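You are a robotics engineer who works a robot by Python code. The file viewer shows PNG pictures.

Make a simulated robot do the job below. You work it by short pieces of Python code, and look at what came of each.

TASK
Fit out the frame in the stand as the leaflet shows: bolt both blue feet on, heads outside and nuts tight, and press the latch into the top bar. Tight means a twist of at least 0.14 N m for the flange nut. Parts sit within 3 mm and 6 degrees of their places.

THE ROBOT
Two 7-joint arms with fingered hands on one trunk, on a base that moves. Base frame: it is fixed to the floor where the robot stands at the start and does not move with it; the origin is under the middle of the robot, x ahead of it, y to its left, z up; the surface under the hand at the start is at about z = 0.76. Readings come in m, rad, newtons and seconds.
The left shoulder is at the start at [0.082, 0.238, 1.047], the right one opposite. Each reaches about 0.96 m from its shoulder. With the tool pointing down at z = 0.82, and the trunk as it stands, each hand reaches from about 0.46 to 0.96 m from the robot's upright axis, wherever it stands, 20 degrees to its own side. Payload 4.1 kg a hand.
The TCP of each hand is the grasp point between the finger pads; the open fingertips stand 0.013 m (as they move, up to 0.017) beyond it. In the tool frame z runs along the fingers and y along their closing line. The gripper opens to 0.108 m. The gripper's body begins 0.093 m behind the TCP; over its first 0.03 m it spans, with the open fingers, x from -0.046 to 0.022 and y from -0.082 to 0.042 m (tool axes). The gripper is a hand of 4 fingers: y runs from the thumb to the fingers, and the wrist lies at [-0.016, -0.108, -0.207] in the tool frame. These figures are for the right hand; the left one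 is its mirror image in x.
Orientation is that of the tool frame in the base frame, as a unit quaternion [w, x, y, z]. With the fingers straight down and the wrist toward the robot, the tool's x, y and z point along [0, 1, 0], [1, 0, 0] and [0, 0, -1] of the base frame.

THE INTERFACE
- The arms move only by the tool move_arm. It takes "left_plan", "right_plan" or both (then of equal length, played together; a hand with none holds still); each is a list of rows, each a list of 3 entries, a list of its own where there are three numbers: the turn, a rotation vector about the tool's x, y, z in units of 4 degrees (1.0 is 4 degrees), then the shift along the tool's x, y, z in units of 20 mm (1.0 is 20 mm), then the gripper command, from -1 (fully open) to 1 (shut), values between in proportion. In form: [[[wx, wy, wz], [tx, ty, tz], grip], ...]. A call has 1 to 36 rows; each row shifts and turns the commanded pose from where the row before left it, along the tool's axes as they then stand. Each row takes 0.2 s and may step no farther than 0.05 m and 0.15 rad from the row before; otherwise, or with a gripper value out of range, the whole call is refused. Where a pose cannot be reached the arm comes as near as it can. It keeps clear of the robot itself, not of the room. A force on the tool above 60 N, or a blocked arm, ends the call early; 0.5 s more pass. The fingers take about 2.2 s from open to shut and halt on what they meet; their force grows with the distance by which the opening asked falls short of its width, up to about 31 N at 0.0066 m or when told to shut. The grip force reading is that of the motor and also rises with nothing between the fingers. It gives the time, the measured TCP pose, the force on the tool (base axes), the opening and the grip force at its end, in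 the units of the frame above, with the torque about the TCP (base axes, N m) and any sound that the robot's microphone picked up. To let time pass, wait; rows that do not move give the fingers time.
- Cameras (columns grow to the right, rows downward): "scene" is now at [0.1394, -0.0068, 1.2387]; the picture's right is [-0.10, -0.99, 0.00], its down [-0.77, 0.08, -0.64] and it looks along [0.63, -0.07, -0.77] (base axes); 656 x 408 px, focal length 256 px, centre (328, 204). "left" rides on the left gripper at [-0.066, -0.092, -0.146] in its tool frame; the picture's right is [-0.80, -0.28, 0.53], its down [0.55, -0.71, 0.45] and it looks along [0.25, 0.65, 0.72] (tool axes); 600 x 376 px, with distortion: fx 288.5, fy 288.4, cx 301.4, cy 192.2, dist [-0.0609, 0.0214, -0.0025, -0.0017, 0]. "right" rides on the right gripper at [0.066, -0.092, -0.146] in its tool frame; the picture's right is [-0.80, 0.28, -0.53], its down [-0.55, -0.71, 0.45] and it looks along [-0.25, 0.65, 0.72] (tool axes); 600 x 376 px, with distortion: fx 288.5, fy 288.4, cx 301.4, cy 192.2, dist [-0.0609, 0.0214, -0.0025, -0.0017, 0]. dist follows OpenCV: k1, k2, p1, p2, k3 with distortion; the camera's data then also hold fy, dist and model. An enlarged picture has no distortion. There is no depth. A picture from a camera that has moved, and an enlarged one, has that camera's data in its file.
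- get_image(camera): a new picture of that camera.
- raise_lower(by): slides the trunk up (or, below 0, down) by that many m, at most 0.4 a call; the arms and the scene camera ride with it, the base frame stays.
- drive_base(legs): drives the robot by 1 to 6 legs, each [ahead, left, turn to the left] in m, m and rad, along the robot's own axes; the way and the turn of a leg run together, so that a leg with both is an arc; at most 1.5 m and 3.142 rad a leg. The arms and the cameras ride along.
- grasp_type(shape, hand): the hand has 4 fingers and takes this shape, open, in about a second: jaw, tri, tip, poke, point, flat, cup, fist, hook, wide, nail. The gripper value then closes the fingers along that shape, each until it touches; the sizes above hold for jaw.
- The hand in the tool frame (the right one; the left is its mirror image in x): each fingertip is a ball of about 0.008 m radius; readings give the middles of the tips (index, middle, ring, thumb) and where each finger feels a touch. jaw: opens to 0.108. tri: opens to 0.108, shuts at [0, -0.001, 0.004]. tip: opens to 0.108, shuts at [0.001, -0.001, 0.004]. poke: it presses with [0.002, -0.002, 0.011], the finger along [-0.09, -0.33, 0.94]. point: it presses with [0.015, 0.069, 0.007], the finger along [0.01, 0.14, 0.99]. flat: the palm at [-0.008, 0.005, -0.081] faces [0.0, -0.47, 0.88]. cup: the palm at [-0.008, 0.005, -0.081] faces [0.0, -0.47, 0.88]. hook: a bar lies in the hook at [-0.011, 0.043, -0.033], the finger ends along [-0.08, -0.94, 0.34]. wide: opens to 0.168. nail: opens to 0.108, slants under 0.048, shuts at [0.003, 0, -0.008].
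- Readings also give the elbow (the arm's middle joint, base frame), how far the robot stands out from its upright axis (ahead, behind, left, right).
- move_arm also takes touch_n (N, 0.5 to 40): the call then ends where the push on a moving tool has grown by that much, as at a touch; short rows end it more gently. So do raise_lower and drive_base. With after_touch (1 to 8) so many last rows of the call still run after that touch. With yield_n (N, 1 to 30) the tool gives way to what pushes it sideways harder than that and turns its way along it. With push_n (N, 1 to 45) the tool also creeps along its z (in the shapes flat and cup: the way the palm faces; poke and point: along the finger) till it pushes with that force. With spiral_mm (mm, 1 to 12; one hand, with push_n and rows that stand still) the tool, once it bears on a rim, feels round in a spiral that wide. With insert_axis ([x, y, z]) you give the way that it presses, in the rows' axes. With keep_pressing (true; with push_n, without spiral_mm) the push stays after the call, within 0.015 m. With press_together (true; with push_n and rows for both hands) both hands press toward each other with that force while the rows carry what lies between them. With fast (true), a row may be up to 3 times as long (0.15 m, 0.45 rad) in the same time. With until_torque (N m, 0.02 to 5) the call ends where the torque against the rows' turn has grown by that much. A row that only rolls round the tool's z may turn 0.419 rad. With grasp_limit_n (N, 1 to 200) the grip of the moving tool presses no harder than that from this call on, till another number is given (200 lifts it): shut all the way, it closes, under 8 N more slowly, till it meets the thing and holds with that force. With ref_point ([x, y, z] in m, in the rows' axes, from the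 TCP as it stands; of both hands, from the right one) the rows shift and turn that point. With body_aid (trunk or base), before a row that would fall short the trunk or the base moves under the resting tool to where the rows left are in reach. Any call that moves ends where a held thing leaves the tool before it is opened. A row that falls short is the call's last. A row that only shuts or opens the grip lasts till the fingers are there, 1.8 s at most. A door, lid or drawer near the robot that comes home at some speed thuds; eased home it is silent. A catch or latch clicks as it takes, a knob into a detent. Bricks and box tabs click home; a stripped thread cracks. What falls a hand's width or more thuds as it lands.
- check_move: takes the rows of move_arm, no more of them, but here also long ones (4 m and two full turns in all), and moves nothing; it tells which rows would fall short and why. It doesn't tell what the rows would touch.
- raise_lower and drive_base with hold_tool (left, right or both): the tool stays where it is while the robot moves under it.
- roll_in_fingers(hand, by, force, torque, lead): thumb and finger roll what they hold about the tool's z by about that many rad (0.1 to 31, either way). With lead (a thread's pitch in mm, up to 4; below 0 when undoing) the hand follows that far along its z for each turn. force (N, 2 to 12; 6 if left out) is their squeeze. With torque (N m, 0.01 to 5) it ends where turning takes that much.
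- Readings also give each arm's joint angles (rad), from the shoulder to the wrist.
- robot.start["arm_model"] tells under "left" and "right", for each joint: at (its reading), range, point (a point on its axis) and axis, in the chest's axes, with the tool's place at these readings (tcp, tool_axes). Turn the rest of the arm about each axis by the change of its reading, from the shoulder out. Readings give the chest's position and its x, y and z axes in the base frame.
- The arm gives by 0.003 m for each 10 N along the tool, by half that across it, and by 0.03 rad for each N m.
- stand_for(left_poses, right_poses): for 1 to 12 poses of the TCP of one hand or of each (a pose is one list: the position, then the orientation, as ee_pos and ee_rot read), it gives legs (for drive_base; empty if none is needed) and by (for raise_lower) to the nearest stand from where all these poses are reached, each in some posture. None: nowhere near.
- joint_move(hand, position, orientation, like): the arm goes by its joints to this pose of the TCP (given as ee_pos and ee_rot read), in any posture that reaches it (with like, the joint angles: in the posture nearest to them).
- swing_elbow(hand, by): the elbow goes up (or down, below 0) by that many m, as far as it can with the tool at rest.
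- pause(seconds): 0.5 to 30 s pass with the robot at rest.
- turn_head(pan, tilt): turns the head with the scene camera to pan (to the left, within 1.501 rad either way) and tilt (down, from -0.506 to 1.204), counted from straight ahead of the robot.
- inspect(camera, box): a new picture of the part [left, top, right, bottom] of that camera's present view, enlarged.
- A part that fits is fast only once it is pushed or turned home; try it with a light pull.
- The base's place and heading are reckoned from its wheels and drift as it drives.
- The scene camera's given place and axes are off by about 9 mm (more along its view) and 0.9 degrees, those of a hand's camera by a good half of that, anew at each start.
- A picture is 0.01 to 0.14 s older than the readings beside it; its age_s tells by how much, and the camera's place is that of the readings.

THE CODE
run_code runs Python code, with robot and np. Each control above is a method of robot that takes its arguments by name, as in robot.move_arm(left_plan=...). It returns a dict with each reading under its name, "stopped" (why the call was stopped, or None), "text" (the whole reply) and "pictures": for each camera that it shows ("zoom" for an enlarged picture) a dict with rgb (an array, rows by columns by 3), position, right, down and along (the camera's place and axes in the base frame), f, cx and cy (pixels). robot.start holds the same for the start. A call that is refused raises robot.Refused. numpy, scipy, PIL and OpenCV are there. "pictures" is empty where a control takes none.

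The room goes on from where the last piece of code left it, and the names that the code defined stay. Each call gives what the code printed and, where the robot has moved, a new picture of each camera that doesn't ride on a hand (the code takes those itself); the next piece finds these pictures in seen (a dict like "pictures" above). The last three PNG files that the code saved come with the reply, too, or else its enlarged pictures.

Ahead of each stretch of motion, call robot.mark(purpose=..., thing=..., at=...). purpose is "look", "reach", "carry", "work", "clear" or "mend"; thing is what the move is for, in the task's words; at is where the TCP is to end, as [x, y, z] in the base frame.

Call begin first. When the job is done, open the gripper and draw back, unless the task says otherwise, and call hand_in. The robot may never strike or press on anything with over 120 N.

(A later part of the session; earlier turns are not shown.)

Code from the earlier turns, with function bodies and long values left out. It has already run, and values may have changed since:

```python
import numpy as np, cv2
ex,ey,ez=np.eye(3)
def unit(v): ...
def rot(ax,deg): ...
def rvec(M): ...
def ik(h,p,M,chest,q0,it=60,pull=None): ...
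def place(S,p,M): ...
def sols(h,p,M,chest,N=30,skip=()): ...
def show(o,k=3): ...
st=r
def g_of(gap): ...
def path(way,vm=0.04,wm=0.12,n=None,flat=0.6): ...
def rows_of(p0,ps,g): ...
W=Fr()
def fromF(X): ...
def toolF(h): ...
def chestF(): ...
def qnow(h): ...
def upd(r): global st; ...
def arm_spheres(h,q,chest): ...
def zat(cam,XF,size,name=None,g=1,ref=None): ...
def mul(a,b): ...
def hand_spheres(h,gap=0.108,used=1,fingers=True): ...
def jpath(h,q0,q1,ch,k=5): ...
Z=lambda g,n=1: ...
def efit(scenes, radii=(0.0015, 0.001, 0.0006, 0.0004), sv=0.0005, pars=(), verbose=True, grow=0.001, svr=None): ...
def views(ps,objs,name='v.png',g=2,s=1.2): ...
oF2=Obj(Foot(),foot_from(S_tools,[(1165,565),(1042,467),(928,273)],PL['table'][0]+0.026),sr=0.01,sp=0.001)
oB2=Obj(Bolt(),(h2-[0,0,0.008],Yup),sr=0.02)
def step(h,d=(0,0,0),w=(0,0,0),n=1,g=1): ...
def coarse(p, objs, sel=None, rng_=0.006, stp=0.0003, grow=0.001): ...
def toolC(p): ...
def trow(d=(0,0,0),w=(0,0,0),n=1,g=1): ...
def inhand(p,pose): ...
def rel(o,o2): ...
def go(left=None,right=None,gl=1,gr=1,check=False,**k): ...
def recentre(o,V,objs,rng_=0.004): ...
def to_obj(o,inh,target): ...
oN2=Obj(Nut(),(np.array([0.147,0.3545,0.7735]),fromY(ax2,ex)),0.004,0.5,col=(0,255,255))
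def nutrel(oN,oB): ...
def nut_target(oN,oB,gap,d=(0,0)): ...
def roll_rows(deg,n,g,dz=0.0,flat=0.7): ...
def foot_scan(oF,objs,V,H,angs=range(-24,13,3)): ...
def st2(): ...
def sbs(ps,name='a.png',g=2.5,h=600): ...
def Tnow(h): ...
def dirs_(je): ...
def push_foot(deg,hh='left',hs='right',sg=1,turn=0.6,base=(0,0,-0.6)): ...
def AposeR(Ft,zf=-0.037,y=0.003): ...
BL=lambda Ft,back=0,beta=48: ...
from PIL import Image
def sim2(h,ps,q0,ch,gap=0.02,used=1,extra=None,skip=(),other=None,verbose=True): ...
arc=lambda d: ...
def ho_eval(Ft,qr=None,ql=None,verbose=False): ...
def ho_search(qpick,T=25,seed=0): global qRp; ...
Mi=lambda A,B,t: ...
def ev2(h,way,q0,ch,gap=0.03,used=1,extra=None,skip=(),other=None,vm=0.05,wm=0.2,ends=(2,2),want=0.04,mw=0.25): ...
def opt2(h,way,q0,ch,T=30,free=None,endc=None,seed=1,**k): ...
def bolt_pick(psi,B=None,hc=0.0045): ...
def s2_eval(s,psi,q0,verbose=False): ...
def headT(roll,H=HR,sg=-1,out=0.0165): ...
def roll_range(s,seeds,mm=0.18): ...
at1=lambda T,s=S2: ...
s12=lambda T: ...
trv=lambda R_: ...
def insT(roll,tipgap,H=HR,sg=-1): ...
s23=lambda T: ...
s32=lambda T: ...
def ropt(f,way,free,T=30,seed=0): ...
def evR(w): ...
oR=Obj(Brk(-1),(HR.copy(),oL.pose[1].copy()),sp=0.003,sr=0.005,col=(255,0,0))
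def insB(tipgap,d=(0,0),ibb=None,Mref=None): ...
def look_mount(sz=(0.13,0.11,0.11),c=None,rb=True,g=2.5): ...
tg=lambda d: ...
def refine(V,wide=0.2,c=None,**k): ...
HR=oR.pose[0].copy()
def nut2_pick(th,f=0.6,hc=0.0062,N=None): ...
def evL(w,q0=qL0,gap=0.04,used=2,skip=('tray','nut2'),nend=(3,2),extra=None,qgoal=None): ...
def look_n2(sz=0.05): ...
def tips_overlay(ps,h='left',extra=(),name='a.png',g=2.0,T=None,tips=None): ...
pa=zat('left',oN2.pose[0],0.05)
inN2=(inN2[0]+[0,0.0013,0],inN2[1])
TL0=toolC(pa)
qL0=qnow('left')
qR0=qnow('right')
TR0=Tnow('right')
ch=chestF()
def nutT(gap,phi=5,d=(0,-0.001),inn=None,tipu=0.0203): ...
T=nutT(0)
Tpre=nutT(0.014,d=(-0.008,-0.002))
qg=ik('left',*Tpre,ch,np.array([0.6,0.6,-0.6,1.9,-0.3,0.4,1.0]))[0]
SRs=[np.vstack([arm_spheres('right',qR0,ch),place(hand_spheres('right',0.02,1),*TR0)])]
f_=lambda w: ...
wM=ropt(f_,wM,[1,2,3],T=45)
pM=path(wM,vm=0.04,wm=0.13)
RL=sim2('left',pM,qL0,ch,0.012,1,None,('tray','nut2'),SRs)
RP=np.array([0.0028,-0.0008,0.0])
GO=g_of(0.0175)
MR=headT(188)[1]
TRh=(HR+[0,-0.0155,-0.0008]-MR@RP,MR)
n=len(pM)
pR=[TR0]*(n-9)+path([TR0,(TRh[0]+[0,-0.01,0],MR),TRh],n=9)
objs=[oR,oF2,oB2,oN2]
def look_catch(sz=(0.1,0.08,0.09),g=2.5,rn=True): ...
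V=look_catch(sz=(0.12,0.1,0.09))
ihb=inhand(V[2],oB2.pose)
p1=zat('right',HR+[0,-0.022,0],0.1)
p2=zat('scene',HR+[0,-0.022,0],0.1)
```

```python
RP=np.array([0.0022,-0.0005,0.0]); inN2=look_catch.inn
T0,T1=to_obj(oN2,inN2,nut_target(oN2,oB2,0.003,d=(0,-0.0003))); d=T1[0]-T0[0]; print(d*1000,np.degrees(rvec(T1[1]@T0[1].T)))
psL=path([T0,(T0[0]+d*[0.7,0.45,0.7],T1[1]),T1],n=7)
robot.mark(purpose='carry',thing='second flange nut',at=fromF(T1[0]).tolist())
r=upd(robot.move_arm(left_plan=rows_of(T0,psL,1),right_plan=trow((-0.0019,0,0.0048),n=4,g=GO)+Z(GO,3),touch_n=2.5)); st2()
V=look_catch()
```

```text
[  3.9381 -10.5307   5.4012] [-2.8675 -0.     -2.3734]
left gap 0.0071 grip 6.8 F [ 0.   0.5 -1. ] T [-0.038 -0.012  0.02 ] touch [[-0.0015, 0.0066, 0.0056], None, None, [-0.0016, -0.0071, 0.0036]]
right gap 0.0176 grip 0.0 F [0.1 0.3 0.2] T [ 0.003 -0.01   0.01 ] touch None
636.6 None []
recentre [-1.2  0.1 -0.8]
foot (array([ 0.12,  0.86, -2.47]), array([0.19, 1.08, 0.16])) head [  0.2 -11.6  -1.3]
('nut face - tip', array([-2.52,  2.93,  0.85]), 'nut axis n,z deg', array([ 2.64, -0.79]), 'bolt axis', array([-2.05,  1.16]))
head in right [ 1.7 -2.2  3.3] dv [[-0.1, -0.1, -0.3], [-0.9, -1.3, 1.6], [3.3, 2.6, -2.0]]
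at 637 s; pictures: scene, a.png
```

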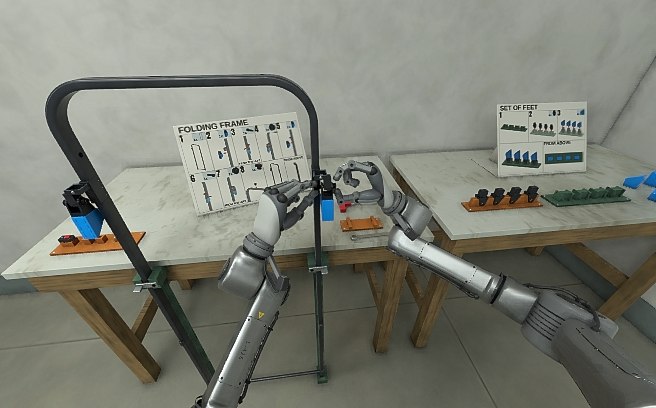

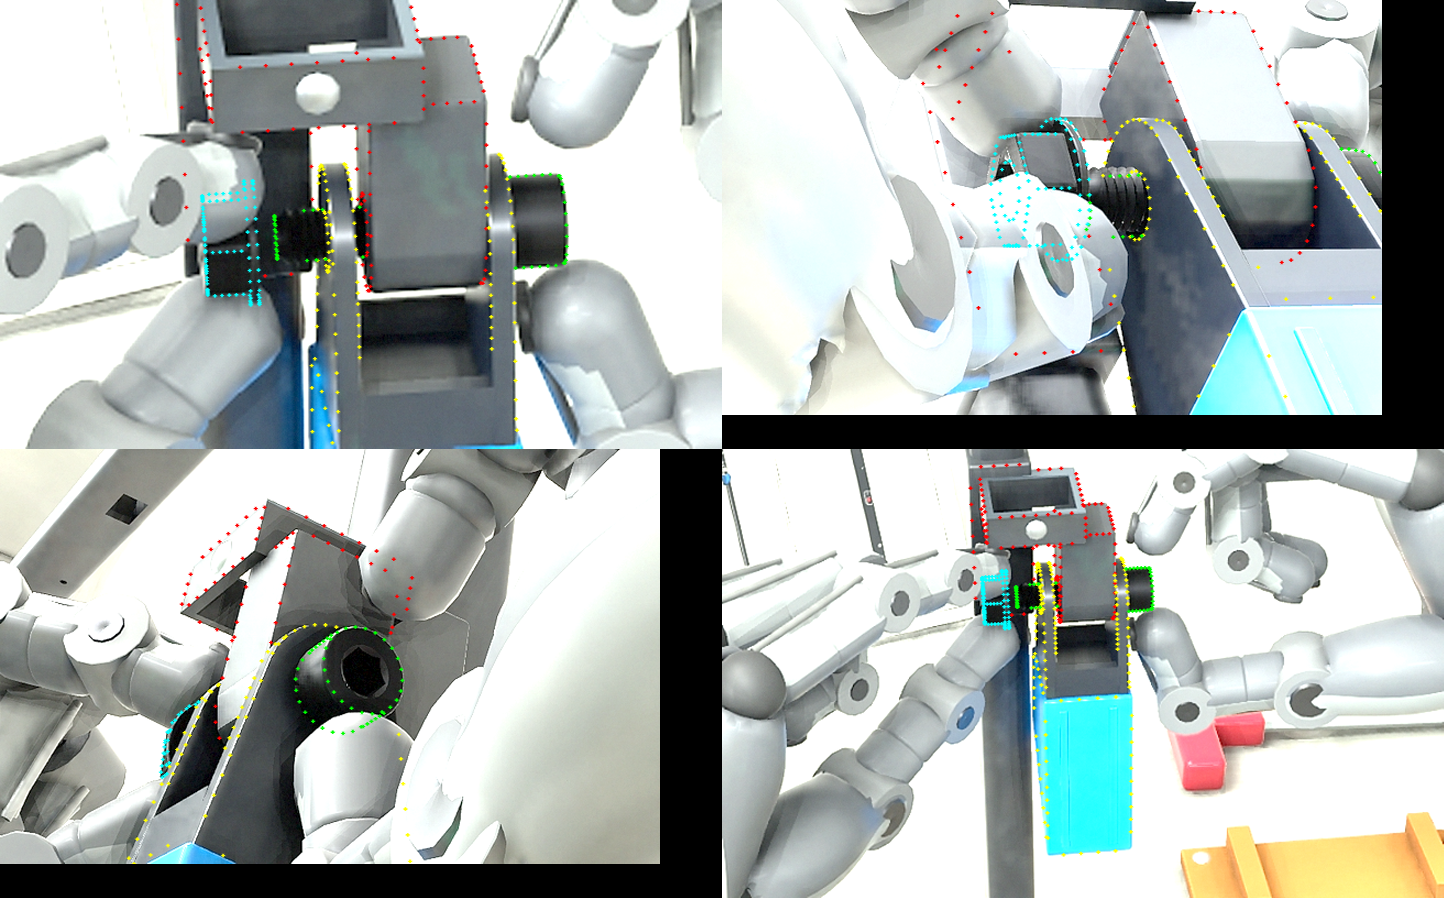

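```python
oB2.pose=(oB2.pose[0],oR.pose[1]@np.diag([1,-1,-1.])); oB2.sr=0.005
Vz=[zat('scene',HR+[0,0.018,0],0.06),zat('left',HR+[0,0.02,0],0.05),zat('right',HR+[0,0.02,0],0.07)]
for p,q in zip(Vz,V): p['dv0']=q['dv']; p['sv']=0.001; q['dv0']=q['dv']
efit([(V+Vz,objs)],grow=-0.005,radii=(0.0008,0.0005,0.0003),verbose=False); views(Vz+[V[0]],objs,'a.png',g=3,s=1.1)
print(((oN2.pose[0]-oR.pose[0])*1000).round(2),((oB2.pose[0]-oR.pose[0])*1000).round(2),nutrel(oN2,oB2),[(p['dv']*1000).round(1).tolist() for p in V+Vz])
sbs(Vz,'b.png',g=3.5,h=380)
```

```text
[-1.03 23.06 -0.86] [ -0.01 -11.46  -1.11] ('nut face - tip', array([-1.26,  2.87,  0.38]), 'nut axis n,z deg', array([ 1.23, -2.27]), 'bolt axis', array([-0.44,  0.22])) [[-0.4, -0.2, 0.2], [-1.3, -1.3, 1.9], [2.9, 1.9, -1.9], [-0.2, -0.3, 0.1], [-2.1, -0.7, 1.3], [2.6, 1.3, -2.2]]
at 637 s; pictures: a.png, b.png
```

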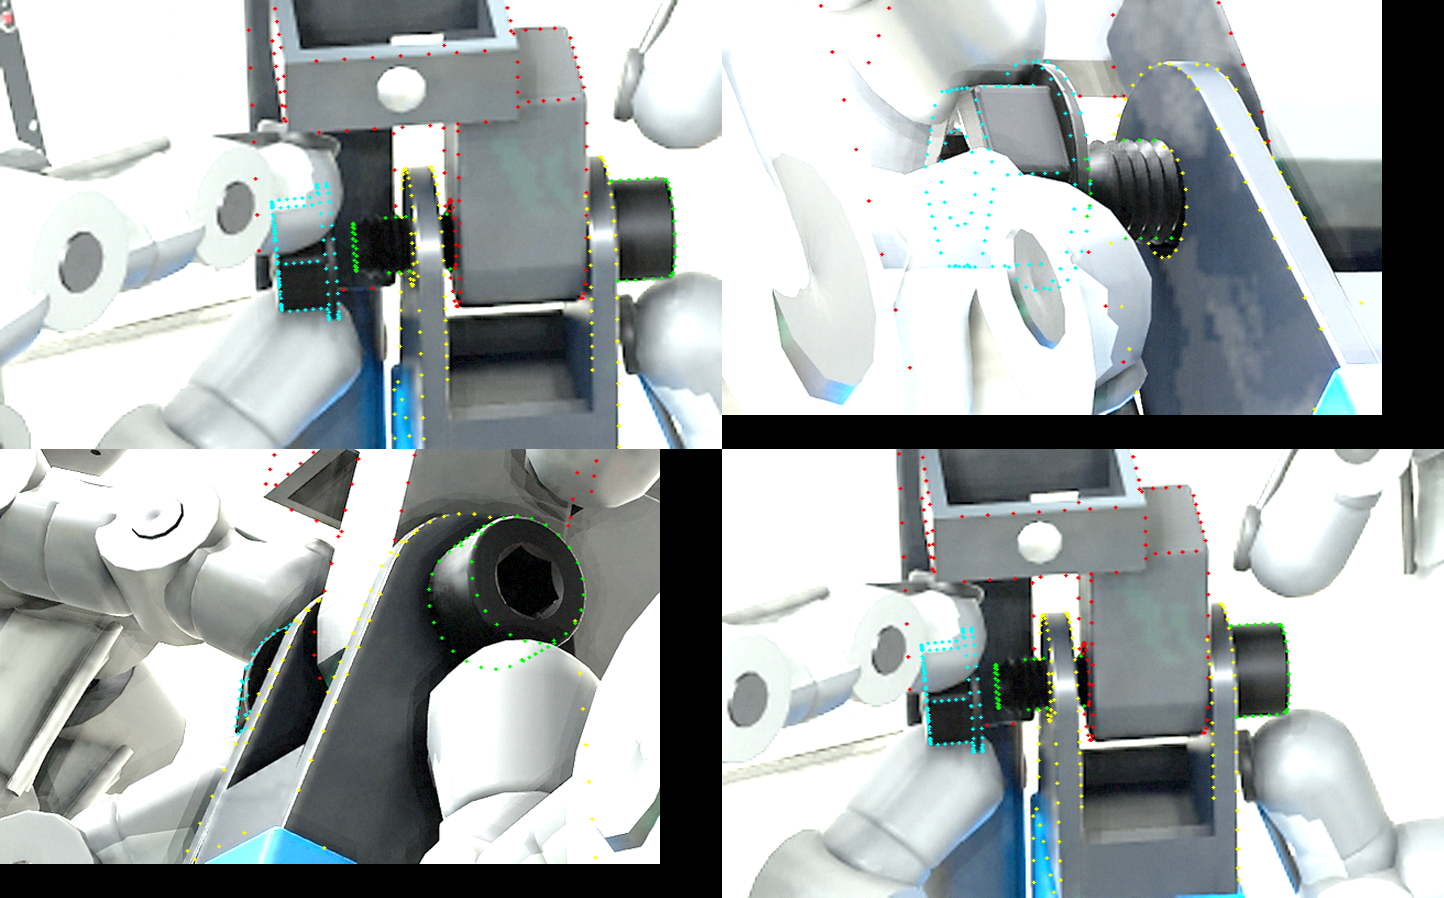

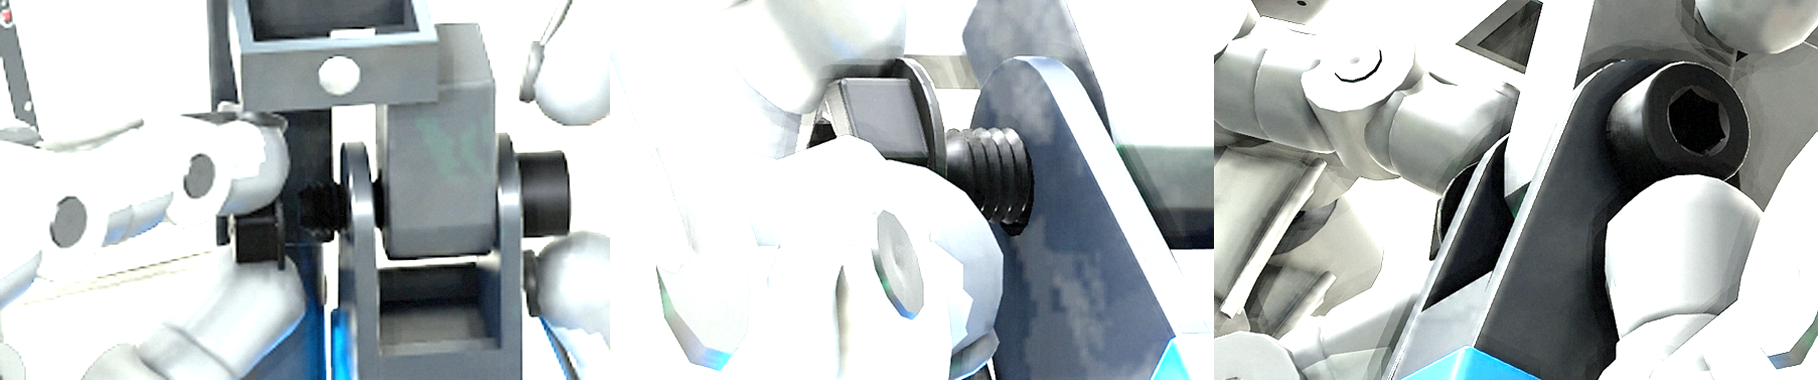

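```python
inN2=inhand(Vz[1],oN2.pose); look_catch.inn=inN2
T0,T1=to_obj(oN2,inN2,nut_target(oN2,oB2,0.002,d=(0,0.0001))); T1=(T1[0],T1[1])
robot.mark(purpose='work',thing='second bolt and flange nut',at=fromF(T1[0]+[0,-0.003,0]).tolist())
upd(robot.move_arm(left_plan=rows_of(T0,path([T0,T1],n=2),1)+Z(1,1),right_plan=step('right',[-0.0002,0.0002,-0.0014],n=2,g=GO)+Z(1,1),grasp_limit_n=7)); st2()
upd(robot.move_arm(left_plan=step('left',[0,-0.004,0],n=4),touch_n=2.5)); st2()
V=look_catch(sz=(0.085,0.07,0.08),g=3)
```

```text
left gap 0.0071 grip 7.0 F [-0.6 -0.8 -0.7] T [-0.012  0.038 -0.03 ] touch [[-0.001, 0.0061, 0.0039], None, None, [-0.001, -0.0069, 0.0026]]
right gap 0.0072 grip 5.2 F [ 0.1 -1.6  0. ] T [0.004 0.022 0.   ] touch [[0.0022, 0.0057, -0.0035], None, None, [0.0004, -0.005, -0.0025]]
638.6 None []
left gap 0.0072 grip 6.8 F [-0.5  1.4  0.2] T [-0.003  0.01   0.   ] touch [[-0.0004, 0.0057, 0.0058], None, None, [-0.001, -0.0064, 0.0034]]
right gap 0.0083 grip 4.9 F [ 0.2 -3.6  1. ] T [0.041 0.002 0.02 ] touch [[0.0016, 0.007, -0.0046], None, None, [0.0009, -0.0052, -0.0022]]
639.7 None []
recentre [-0.   0.3 -0.2]
foot (array([ 0.15,  1.  , -2.33]), array([0.12, 1.18, 0.21])) head [  0.  -11.3  -1.1]
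('nut face - tip', array([-0.12, -1.31, -0.32]), 'nut axis n,z deg', array([3.71, 0.57]), 'bolt axis', array([-0.29,  0.1 ]))
head in right [ 2.4 -1.1  3.8] dv [[-0.4, -0.2, -0.0], [0.2, -0.6, 1.8], [3.0, 2.1, -1.6]]
at 640 s; pictures: scene, a.png
```

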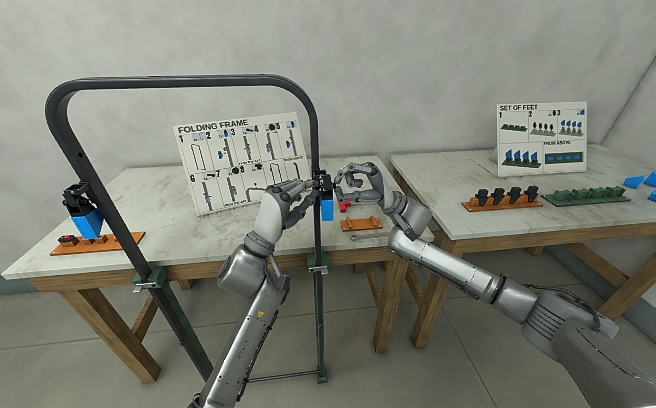

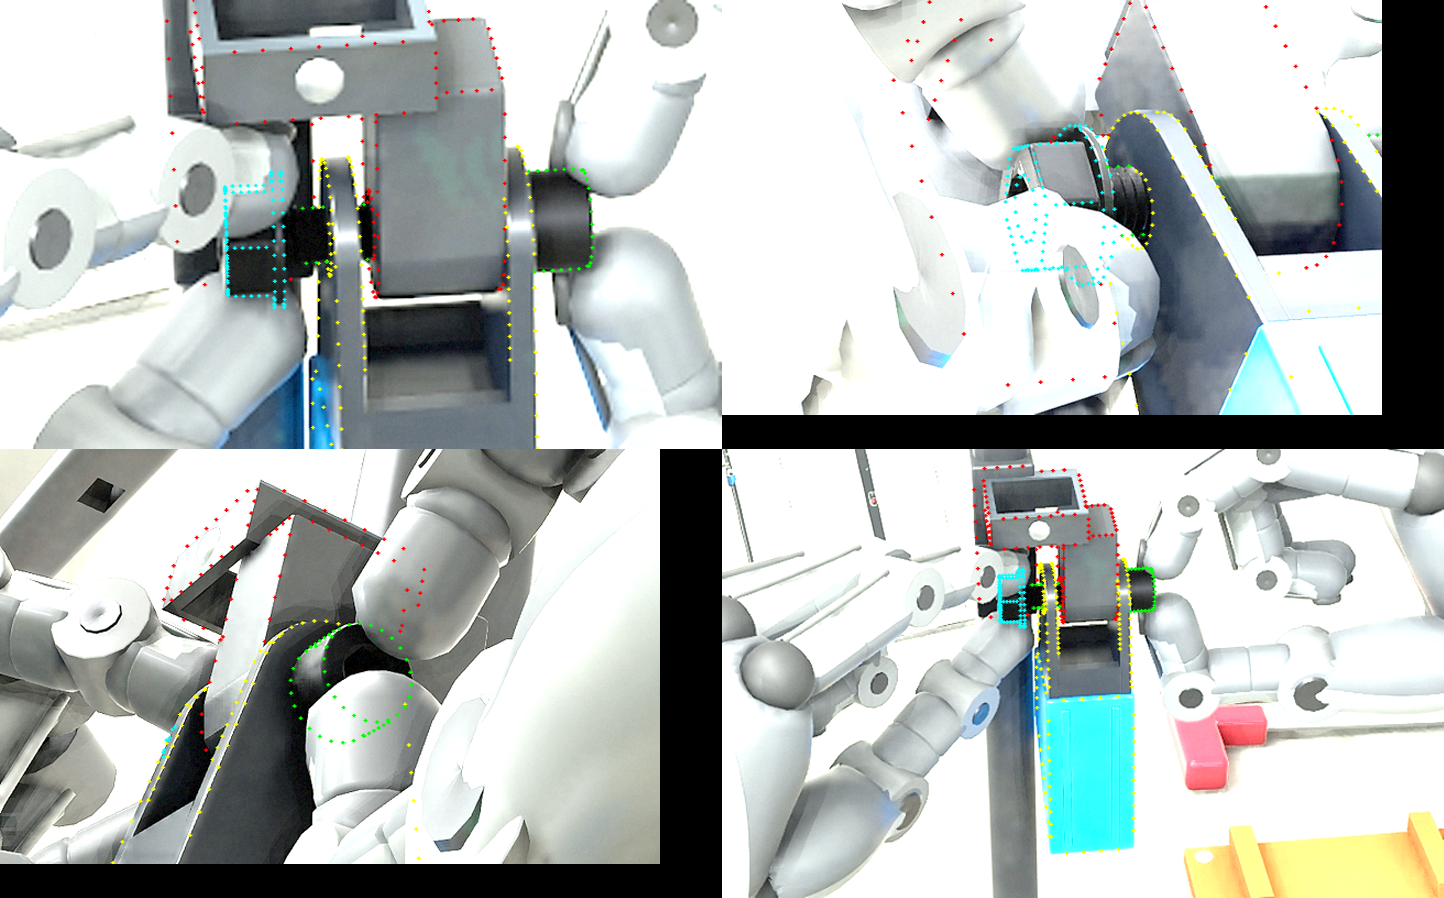

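```python
def gapleft(): return abs(oB2.pose[0][1]-oN2.pose[0][1])*1000-24.7
print('gap left',gapleft())
rowsR=roll_rows(180,15,1,0.0006); rowsL=step('left',[0,-0.0008,0],n=15)
print(robot.check_move(right_plan=rowsR,ref_point=RP.tolist())['text'][:200])
M0=toolF('right')[1]; upd(robot.move_arm(right_plan=rowsR,left_plan=rowsL,ref_point=RP.tolist(),until_torque=0.12)); st2(); print(np.degrees(rvec(M0.T@toolF('right')[1])),qnow('right'))
V=look_catch(sz=(0.085,0.07,0.08),g=3); print('gap left',gapleft())
```

```text
gap left 5.6386004562644665
every row is in reach
right fingertips at the last pose, as now bent (base frame): [[0.326, -0.178, 0.982], [0.301, -0.224, 0.999], [0.282, -0.226, 1.004], [0.327, -0.179, 1.003]]
left gap 0.007 grip 6.9 F [0.6 0.4 1.1] T [-0.006  0.019 -0.03 ] touch [[-0.0011, 0.005, 0.0054], None, None, [-0.0001, -0.0087, 0.0036]]
right gap 0.008 grip 6.8 F [-1.8 -5.2  2.9] T [ 0.012 -0.007  0.   ] touch [[0.0032, 0.0063, -0.0051], None, None, [0.0005, -0.0058, -0.0044]]
643.4 None []
[ -0.4988   0.0724 179.8358] [ 1.115  1.037 -0.693  1.82   2.149 -1.215  2.59 ]
recentre [-0.2  0.8 -1.2]
foot (array([ 0.7 ,  0.75, -2.23]), array([-1.3 ,  2.76,  0.33])) head [  0.3 -11.3  -1.2]
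('nut face - tip', array([-0.45, -1.89,  0.17]), 'nut axis n,z deg', array([4.36, 1.59]), 'bolt axis', array([-0.18,  0.2 ]))
head in right [ 0.7 -1.8  2.3] dv [[-0.4, -0.1, -0.2], [0.5, -0.0, 0.4], [1.3, 1.9, 3.0]]
gap left 5.062828227748838
at 643 s; pictures: scene, a.png
```

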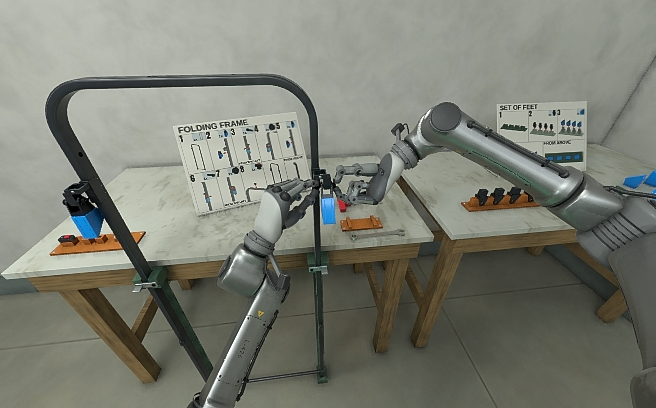

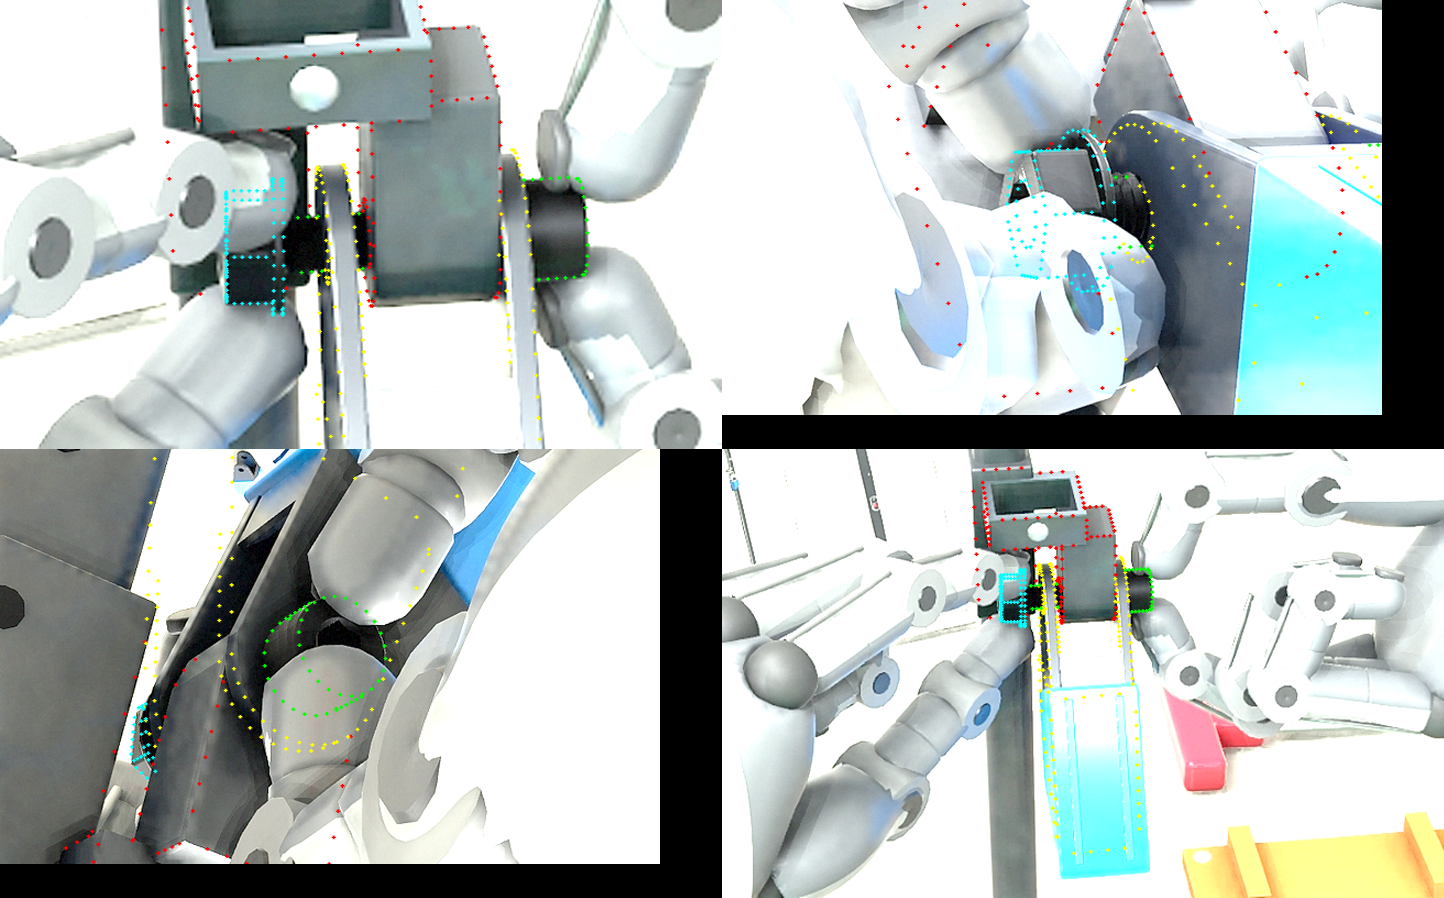

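```python
def cyc(deg=180,tq=0.12,nb=12,nf=14,lead=0.0,back=None,dz=0.0,follow=None,pre=None,**k):
    back=cyc.last if back is None else back
    upd(robot.move_arm(right_plan=(pre or Z(GO,1))+roll_rows(-back,nb,GO,dz)+Z(1,1),ref_point=RP.tolist(),**k)); s1=st
    if st['stopped']: print('back stop',st['stopped']); return False
    M0=toolF('right')[1]; P={'right_plan':roll_rows(deg,nf,1,lead)}
    if follow is not None: P['left_plan']=step('left',follow,n=nf)
    upd(robot.move_arm(**P,ref_point=RP.tolist(),until_torque=tq))
    ang=(np.degrees(rvec(M0.T@toolF('right')[1])[2])+20)%360-20; cyc.last=deg if not st['stopped'] else ang
    f=lambda s,h:(np.array(s[h+'_force'])@W.R).round(1); mid_=lambda s:None if not s.get('right_touch') or s['right_touch'][0] is None or s['right_touch'][3] is None else ((np.array(s['right_touch'][0])+s['right_touch'][3])*500).round(1)
    print('t',st['t'],'turned %.0f'%ang,st['stopped'],'R gap',s1['right_finger_gap'],st['right_finger_gap'],st['right_grip_force'],f(s1,'right'),f(st,'right'),'touch',mid_(s1),mid_(st),'| L',st['left_finger_gap'],f(s1,'left'),f(st,'left'),'tq',round(tq_('right'),2),round(tq_('left'),2))
    return not st['stopped']
tq_=lambda h:float((np.array(st[h+'_torque'])@W.R)[1])
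cyc.last=180
cyc(dz=0.0002,lead=-0.0006,follow=[0,-0.0005,0])
def look_catch2(g=3):
    Vw=[zat(k,HR+[0,0,-0.03],0.22) for k in ('scene','left')]
    for p in Vw: p['dv0']=np.zeros(3)
    oF2.pose=(oR.pose[0]+[0,0.001,-0.002],np.eye(3)); print(foot_scan(oF2,objs,Vw,HR,angs=range(-20,80,3)))
    return look_catch(sz=(0.085,0.07,0.08),g=g)
V=look_catch2(); print('gap left',gapleft())
```

```text
t 652.6 turned 180 None R gap 0.0099 0.006 7.1 [1.1 0.2 0.1] [-3.9 -1.4  2.6] touch [ 1.9  1.  -7.8] [ 6.8 -1.  -4.2] | L 0.0079 [-0.1  0.9  0.2] [-0.9  0.7 -0.4] tq -0.04 0.0
(np.float32(1.7571907), 1)
recentre [-1.7 -0.8 -0.9]
foot (array([-0.32,  1.42, -1.37]), array([ 0.89,  1.31, -0.33])) head [ -0.6 -10.6  -0.9]
('nut face - tip', array([-0.39, -3.8 , -1.16]), 'nut axis n,z deg', array([1.18, 0.58]), 'bolt axis', array([-0.2 ,  0.11]))
head in right [ 2.5 -3.2  2.5] dv [[0.0, -0.1, -0.4], [0.7, -0.4, 0.7], [0.4, 1.2, 2.9]]
gap left 3.151810187520173
at 653 s; pictures: scene, a.png
```

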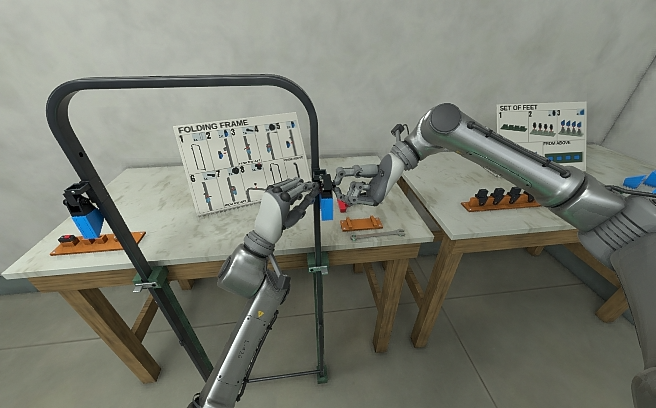

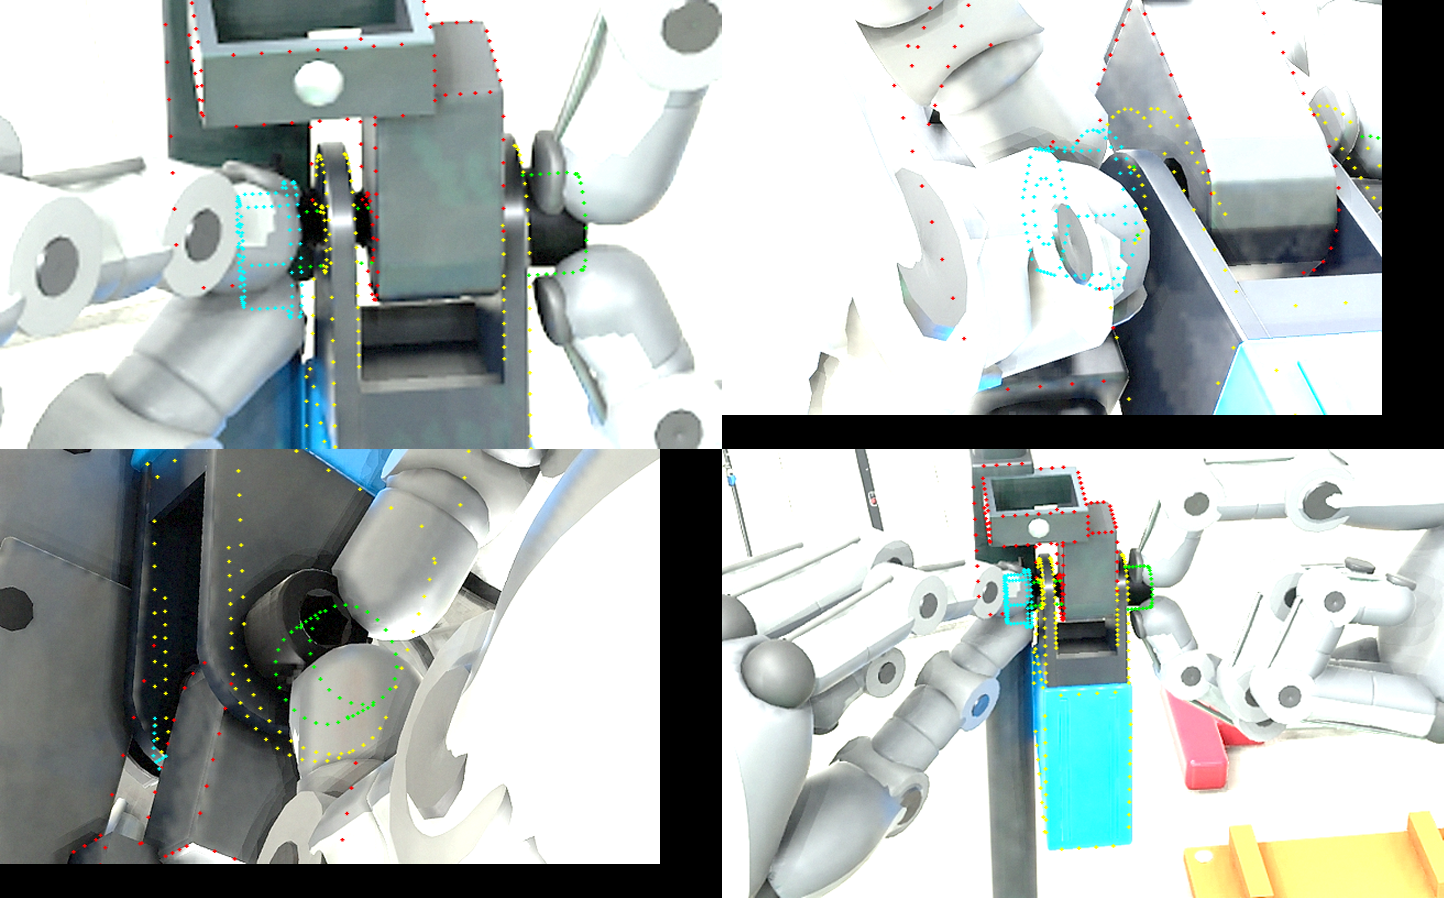

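```python
st2(); print(st['left_fingertips'],st['right_fingertips']); print(toolF('left')[0],toolC(Vz[1])[0],toolC(V[1])[0],np.degrees(rvec(toolC(V[1])[1]@toolC(Vz[1])[1].T))); print(st['chest position'],st['robot x, y, heading'],Vz[1]['st']['chest position'],Vz[1]['st']['robot x, y, heading'],st['left_joint angles'],Vz[1]['st']['left_joint angles'])
Vq=[zat('scene',HR+[0,0.01,0],0.07),zat('left',HR+[0,0.02,0],0.08),zat('right',HR+[0,0.0,0],0.1)]
for p,nm in zip(Vq,'abc'): Image.fromarray(np.clip(255*(p['rgb']/255.)**(1/2.0),0,255).astype(np.uint8)).resize((p['rgb'].shape[1]*2,p['rgb'].shape[0]*2),Image.LANCZOS).save(nm+'.png')
```

```text
left gap 0.0079 grip 5.0 F [-0.9  0.7 -0.4] T [ 0.01   0.003 -0.03 ] touch [[0.0023, 0.0031, 0.0072], None, None, [0.0005, -0.0041, 0.007]]
right gap 0.006 grip 7.1 F [-3.9 -1.4  2.6] T [ 0.012 -0.038  0.   ] touch [[0.0062, 0.0042, -0.0065], None, None, [0.0075, -0.0062, -0.0019]]
652.6 None []
[[-0.0027, 0.005, 0.0035], [0.0093, -0.0035, -0.0598], [0.0276, -0.005, -0.0684], [-0.001, -0.0096, 0.0021]] [[0.0038, 0.0087, -0.0096], [-0.009, -0.002, -0.0635], [-0.0269, -0.004, -0.0719], [0.0025, -0.0115, -0.009]]
[-0.0048 -0.228   0.9954] [-0.0074 -0.2241  0.9954] [-0.0052 -0.2276  0.9953] [ 2.1779 -0.1075  1.1722]
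[-0.242, 0.0905, 1.0456] [-0.2441, 0.0944, -0.309] [-0.2413, 0.0906, 1.0453] [-0.2441, 0.0944, -0.309] [0.37, 0.033, -0.379, 1.77, -0.56, 0.368, 0.918] [0.36, 0.016, -0.365, 1.761, -0.539, 0.405, 0.92]
at 653 s; pictures: a.png, b.png, c.png
```

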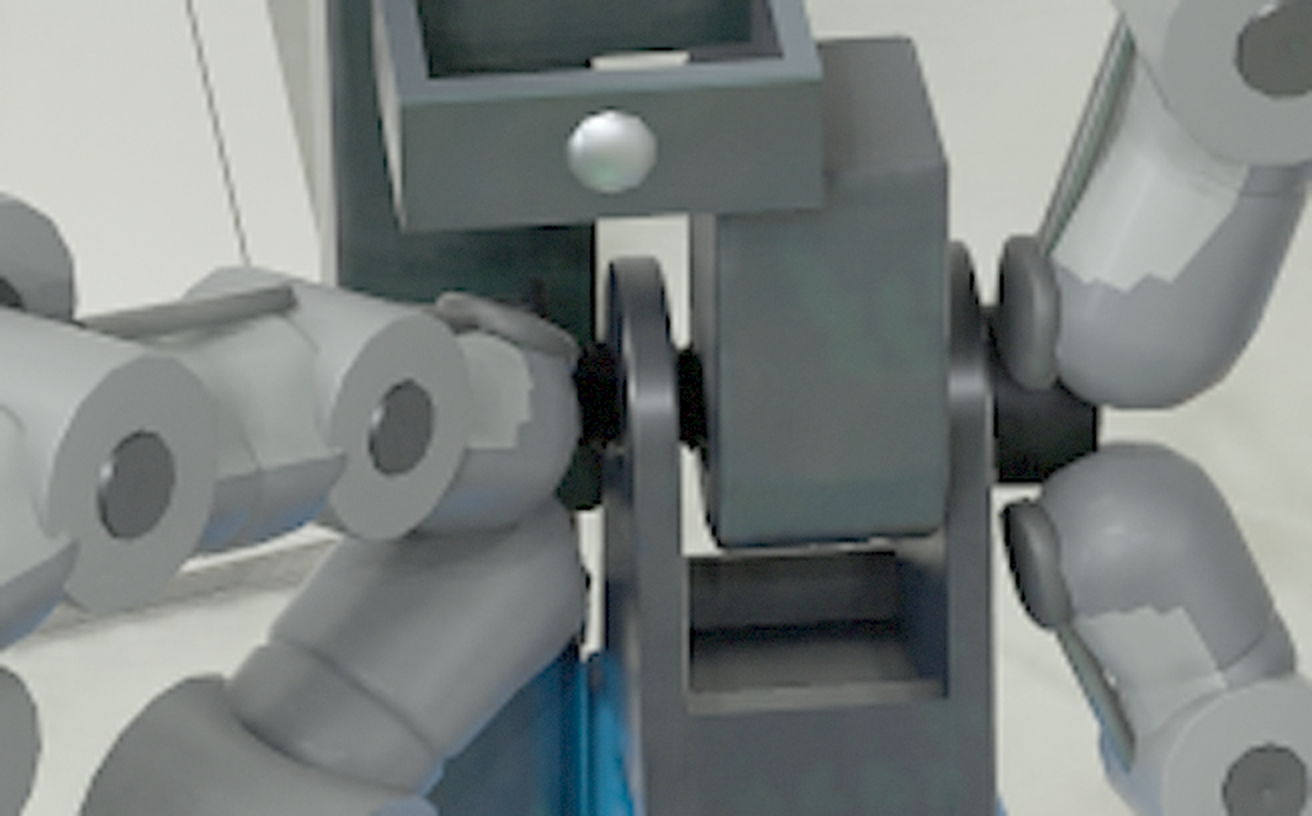

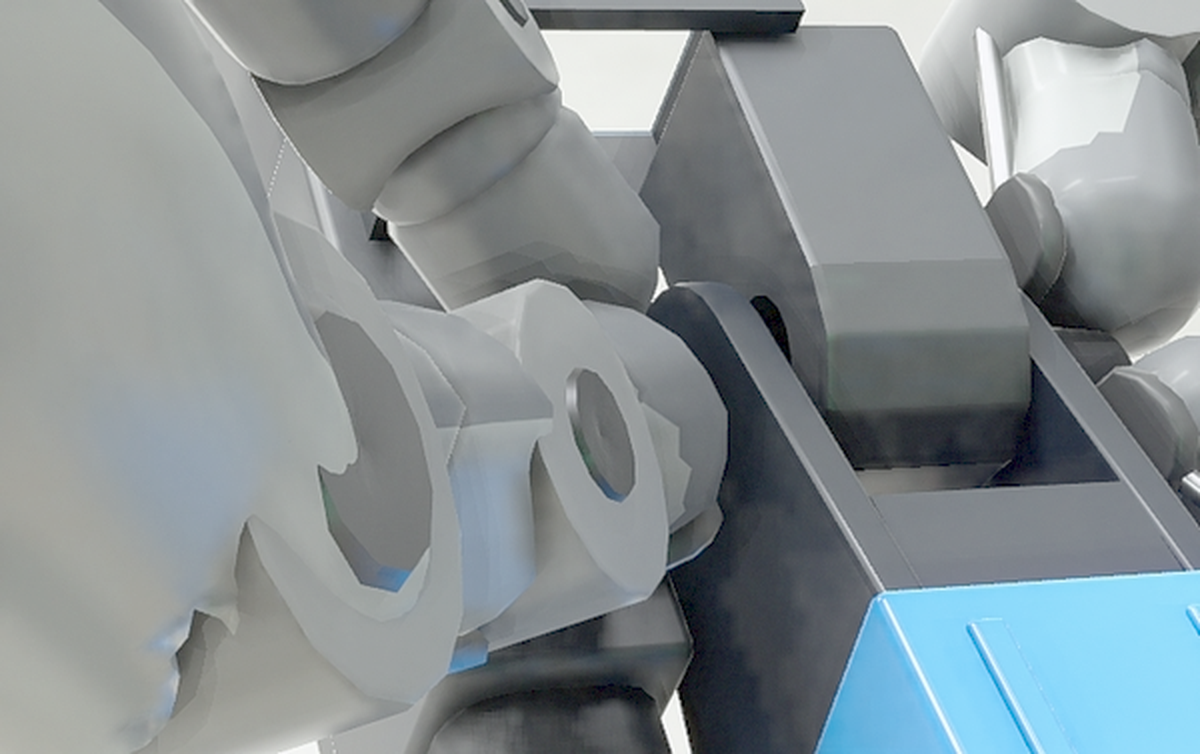

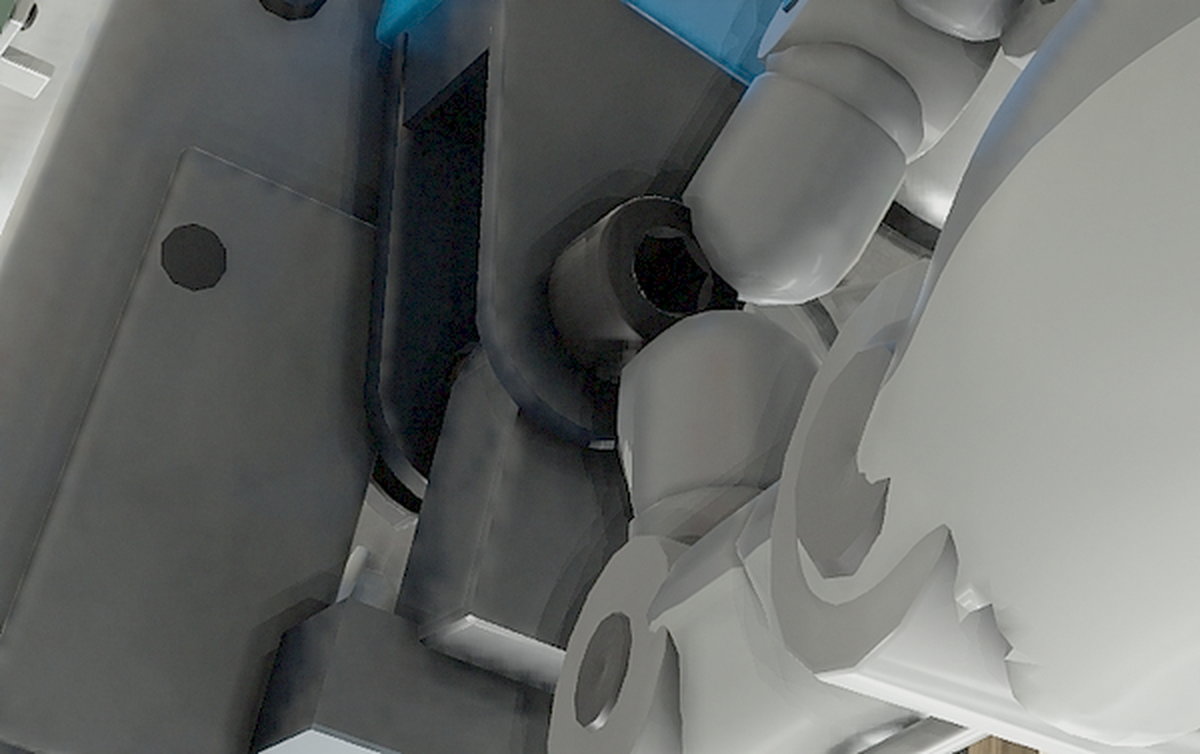

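```python
oF2.pose=(oR.pose[0]+[0.0015,0.0013,0],rot(ey,2)); oB2.pose=(oR.pose[0]+[0.0012,-0.0111,0],oB2.pose[1]); oN2.pose=(oR.pose[0]+[0.0012,0.0182,0],np.eye(3)); look_catch.inn=None
Vq=[zat('scene',HR+[0,0.008,0],0.07),zat('right',HR+[0,0.0,0],0.1),zat('left',HR+[0,0.01,0],0.09)]; Vw=[zat(k,HR+[0,0,-0.03],0.22) for k in ('scene','right','left')]
oN2.fit=False
for p,q in zip(Vq,Vw): p['sv']=q['sv']=0.001 if p['cam']=='scene' else 0.002; p['dv0'],sc=coarse(p,objs,[oR],rng_=0.006); q['dv0']=p['dv0']
print(foot_scan(oF2,objs,Vw,HR,angs=range(-10,20,2)),recentre(oF2,Vq,objs,0.002),recentre(oB2,Vq[:2],objs,0.002)); efit([(Vq+Vw,objs)],grow=-0.004,verbose=False); oN2.fit=True
print('foot',rel(oF2,oR),'head',((oB2.pose[0]-oR.pose[0])*1000).round(1))
oN2.pose=(oB2.pose[0]+[0,0.0247+0.0046,0],np.eye(3))
a=zat('scene',HR+[0,0.016,0.003],0.03); b=zat('right',HR+[0.004,0.018,0.006],0.035); a['dv']=Vq[0]['dv']; b['dv']=Vq[1]['dv']
views([a,b,Vq[0],Vq[1]],objs,'a.png',g=3.2,s=1.1); sbs([a,b],'b.png',g=3.5,h=450)
```

```text
(np.float32(2.4750252), 0) [ 0.0011  0.0008 -0.0005] [ 0.0023 -0.0008 -0.0006]
foot (array([ 3.74,  1.51, -0.49]), array([0.67, 1.05, 1.51])) head [  3.5 -11.2  -0.4]
at 653 s; pictures: a.png, b.png
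```

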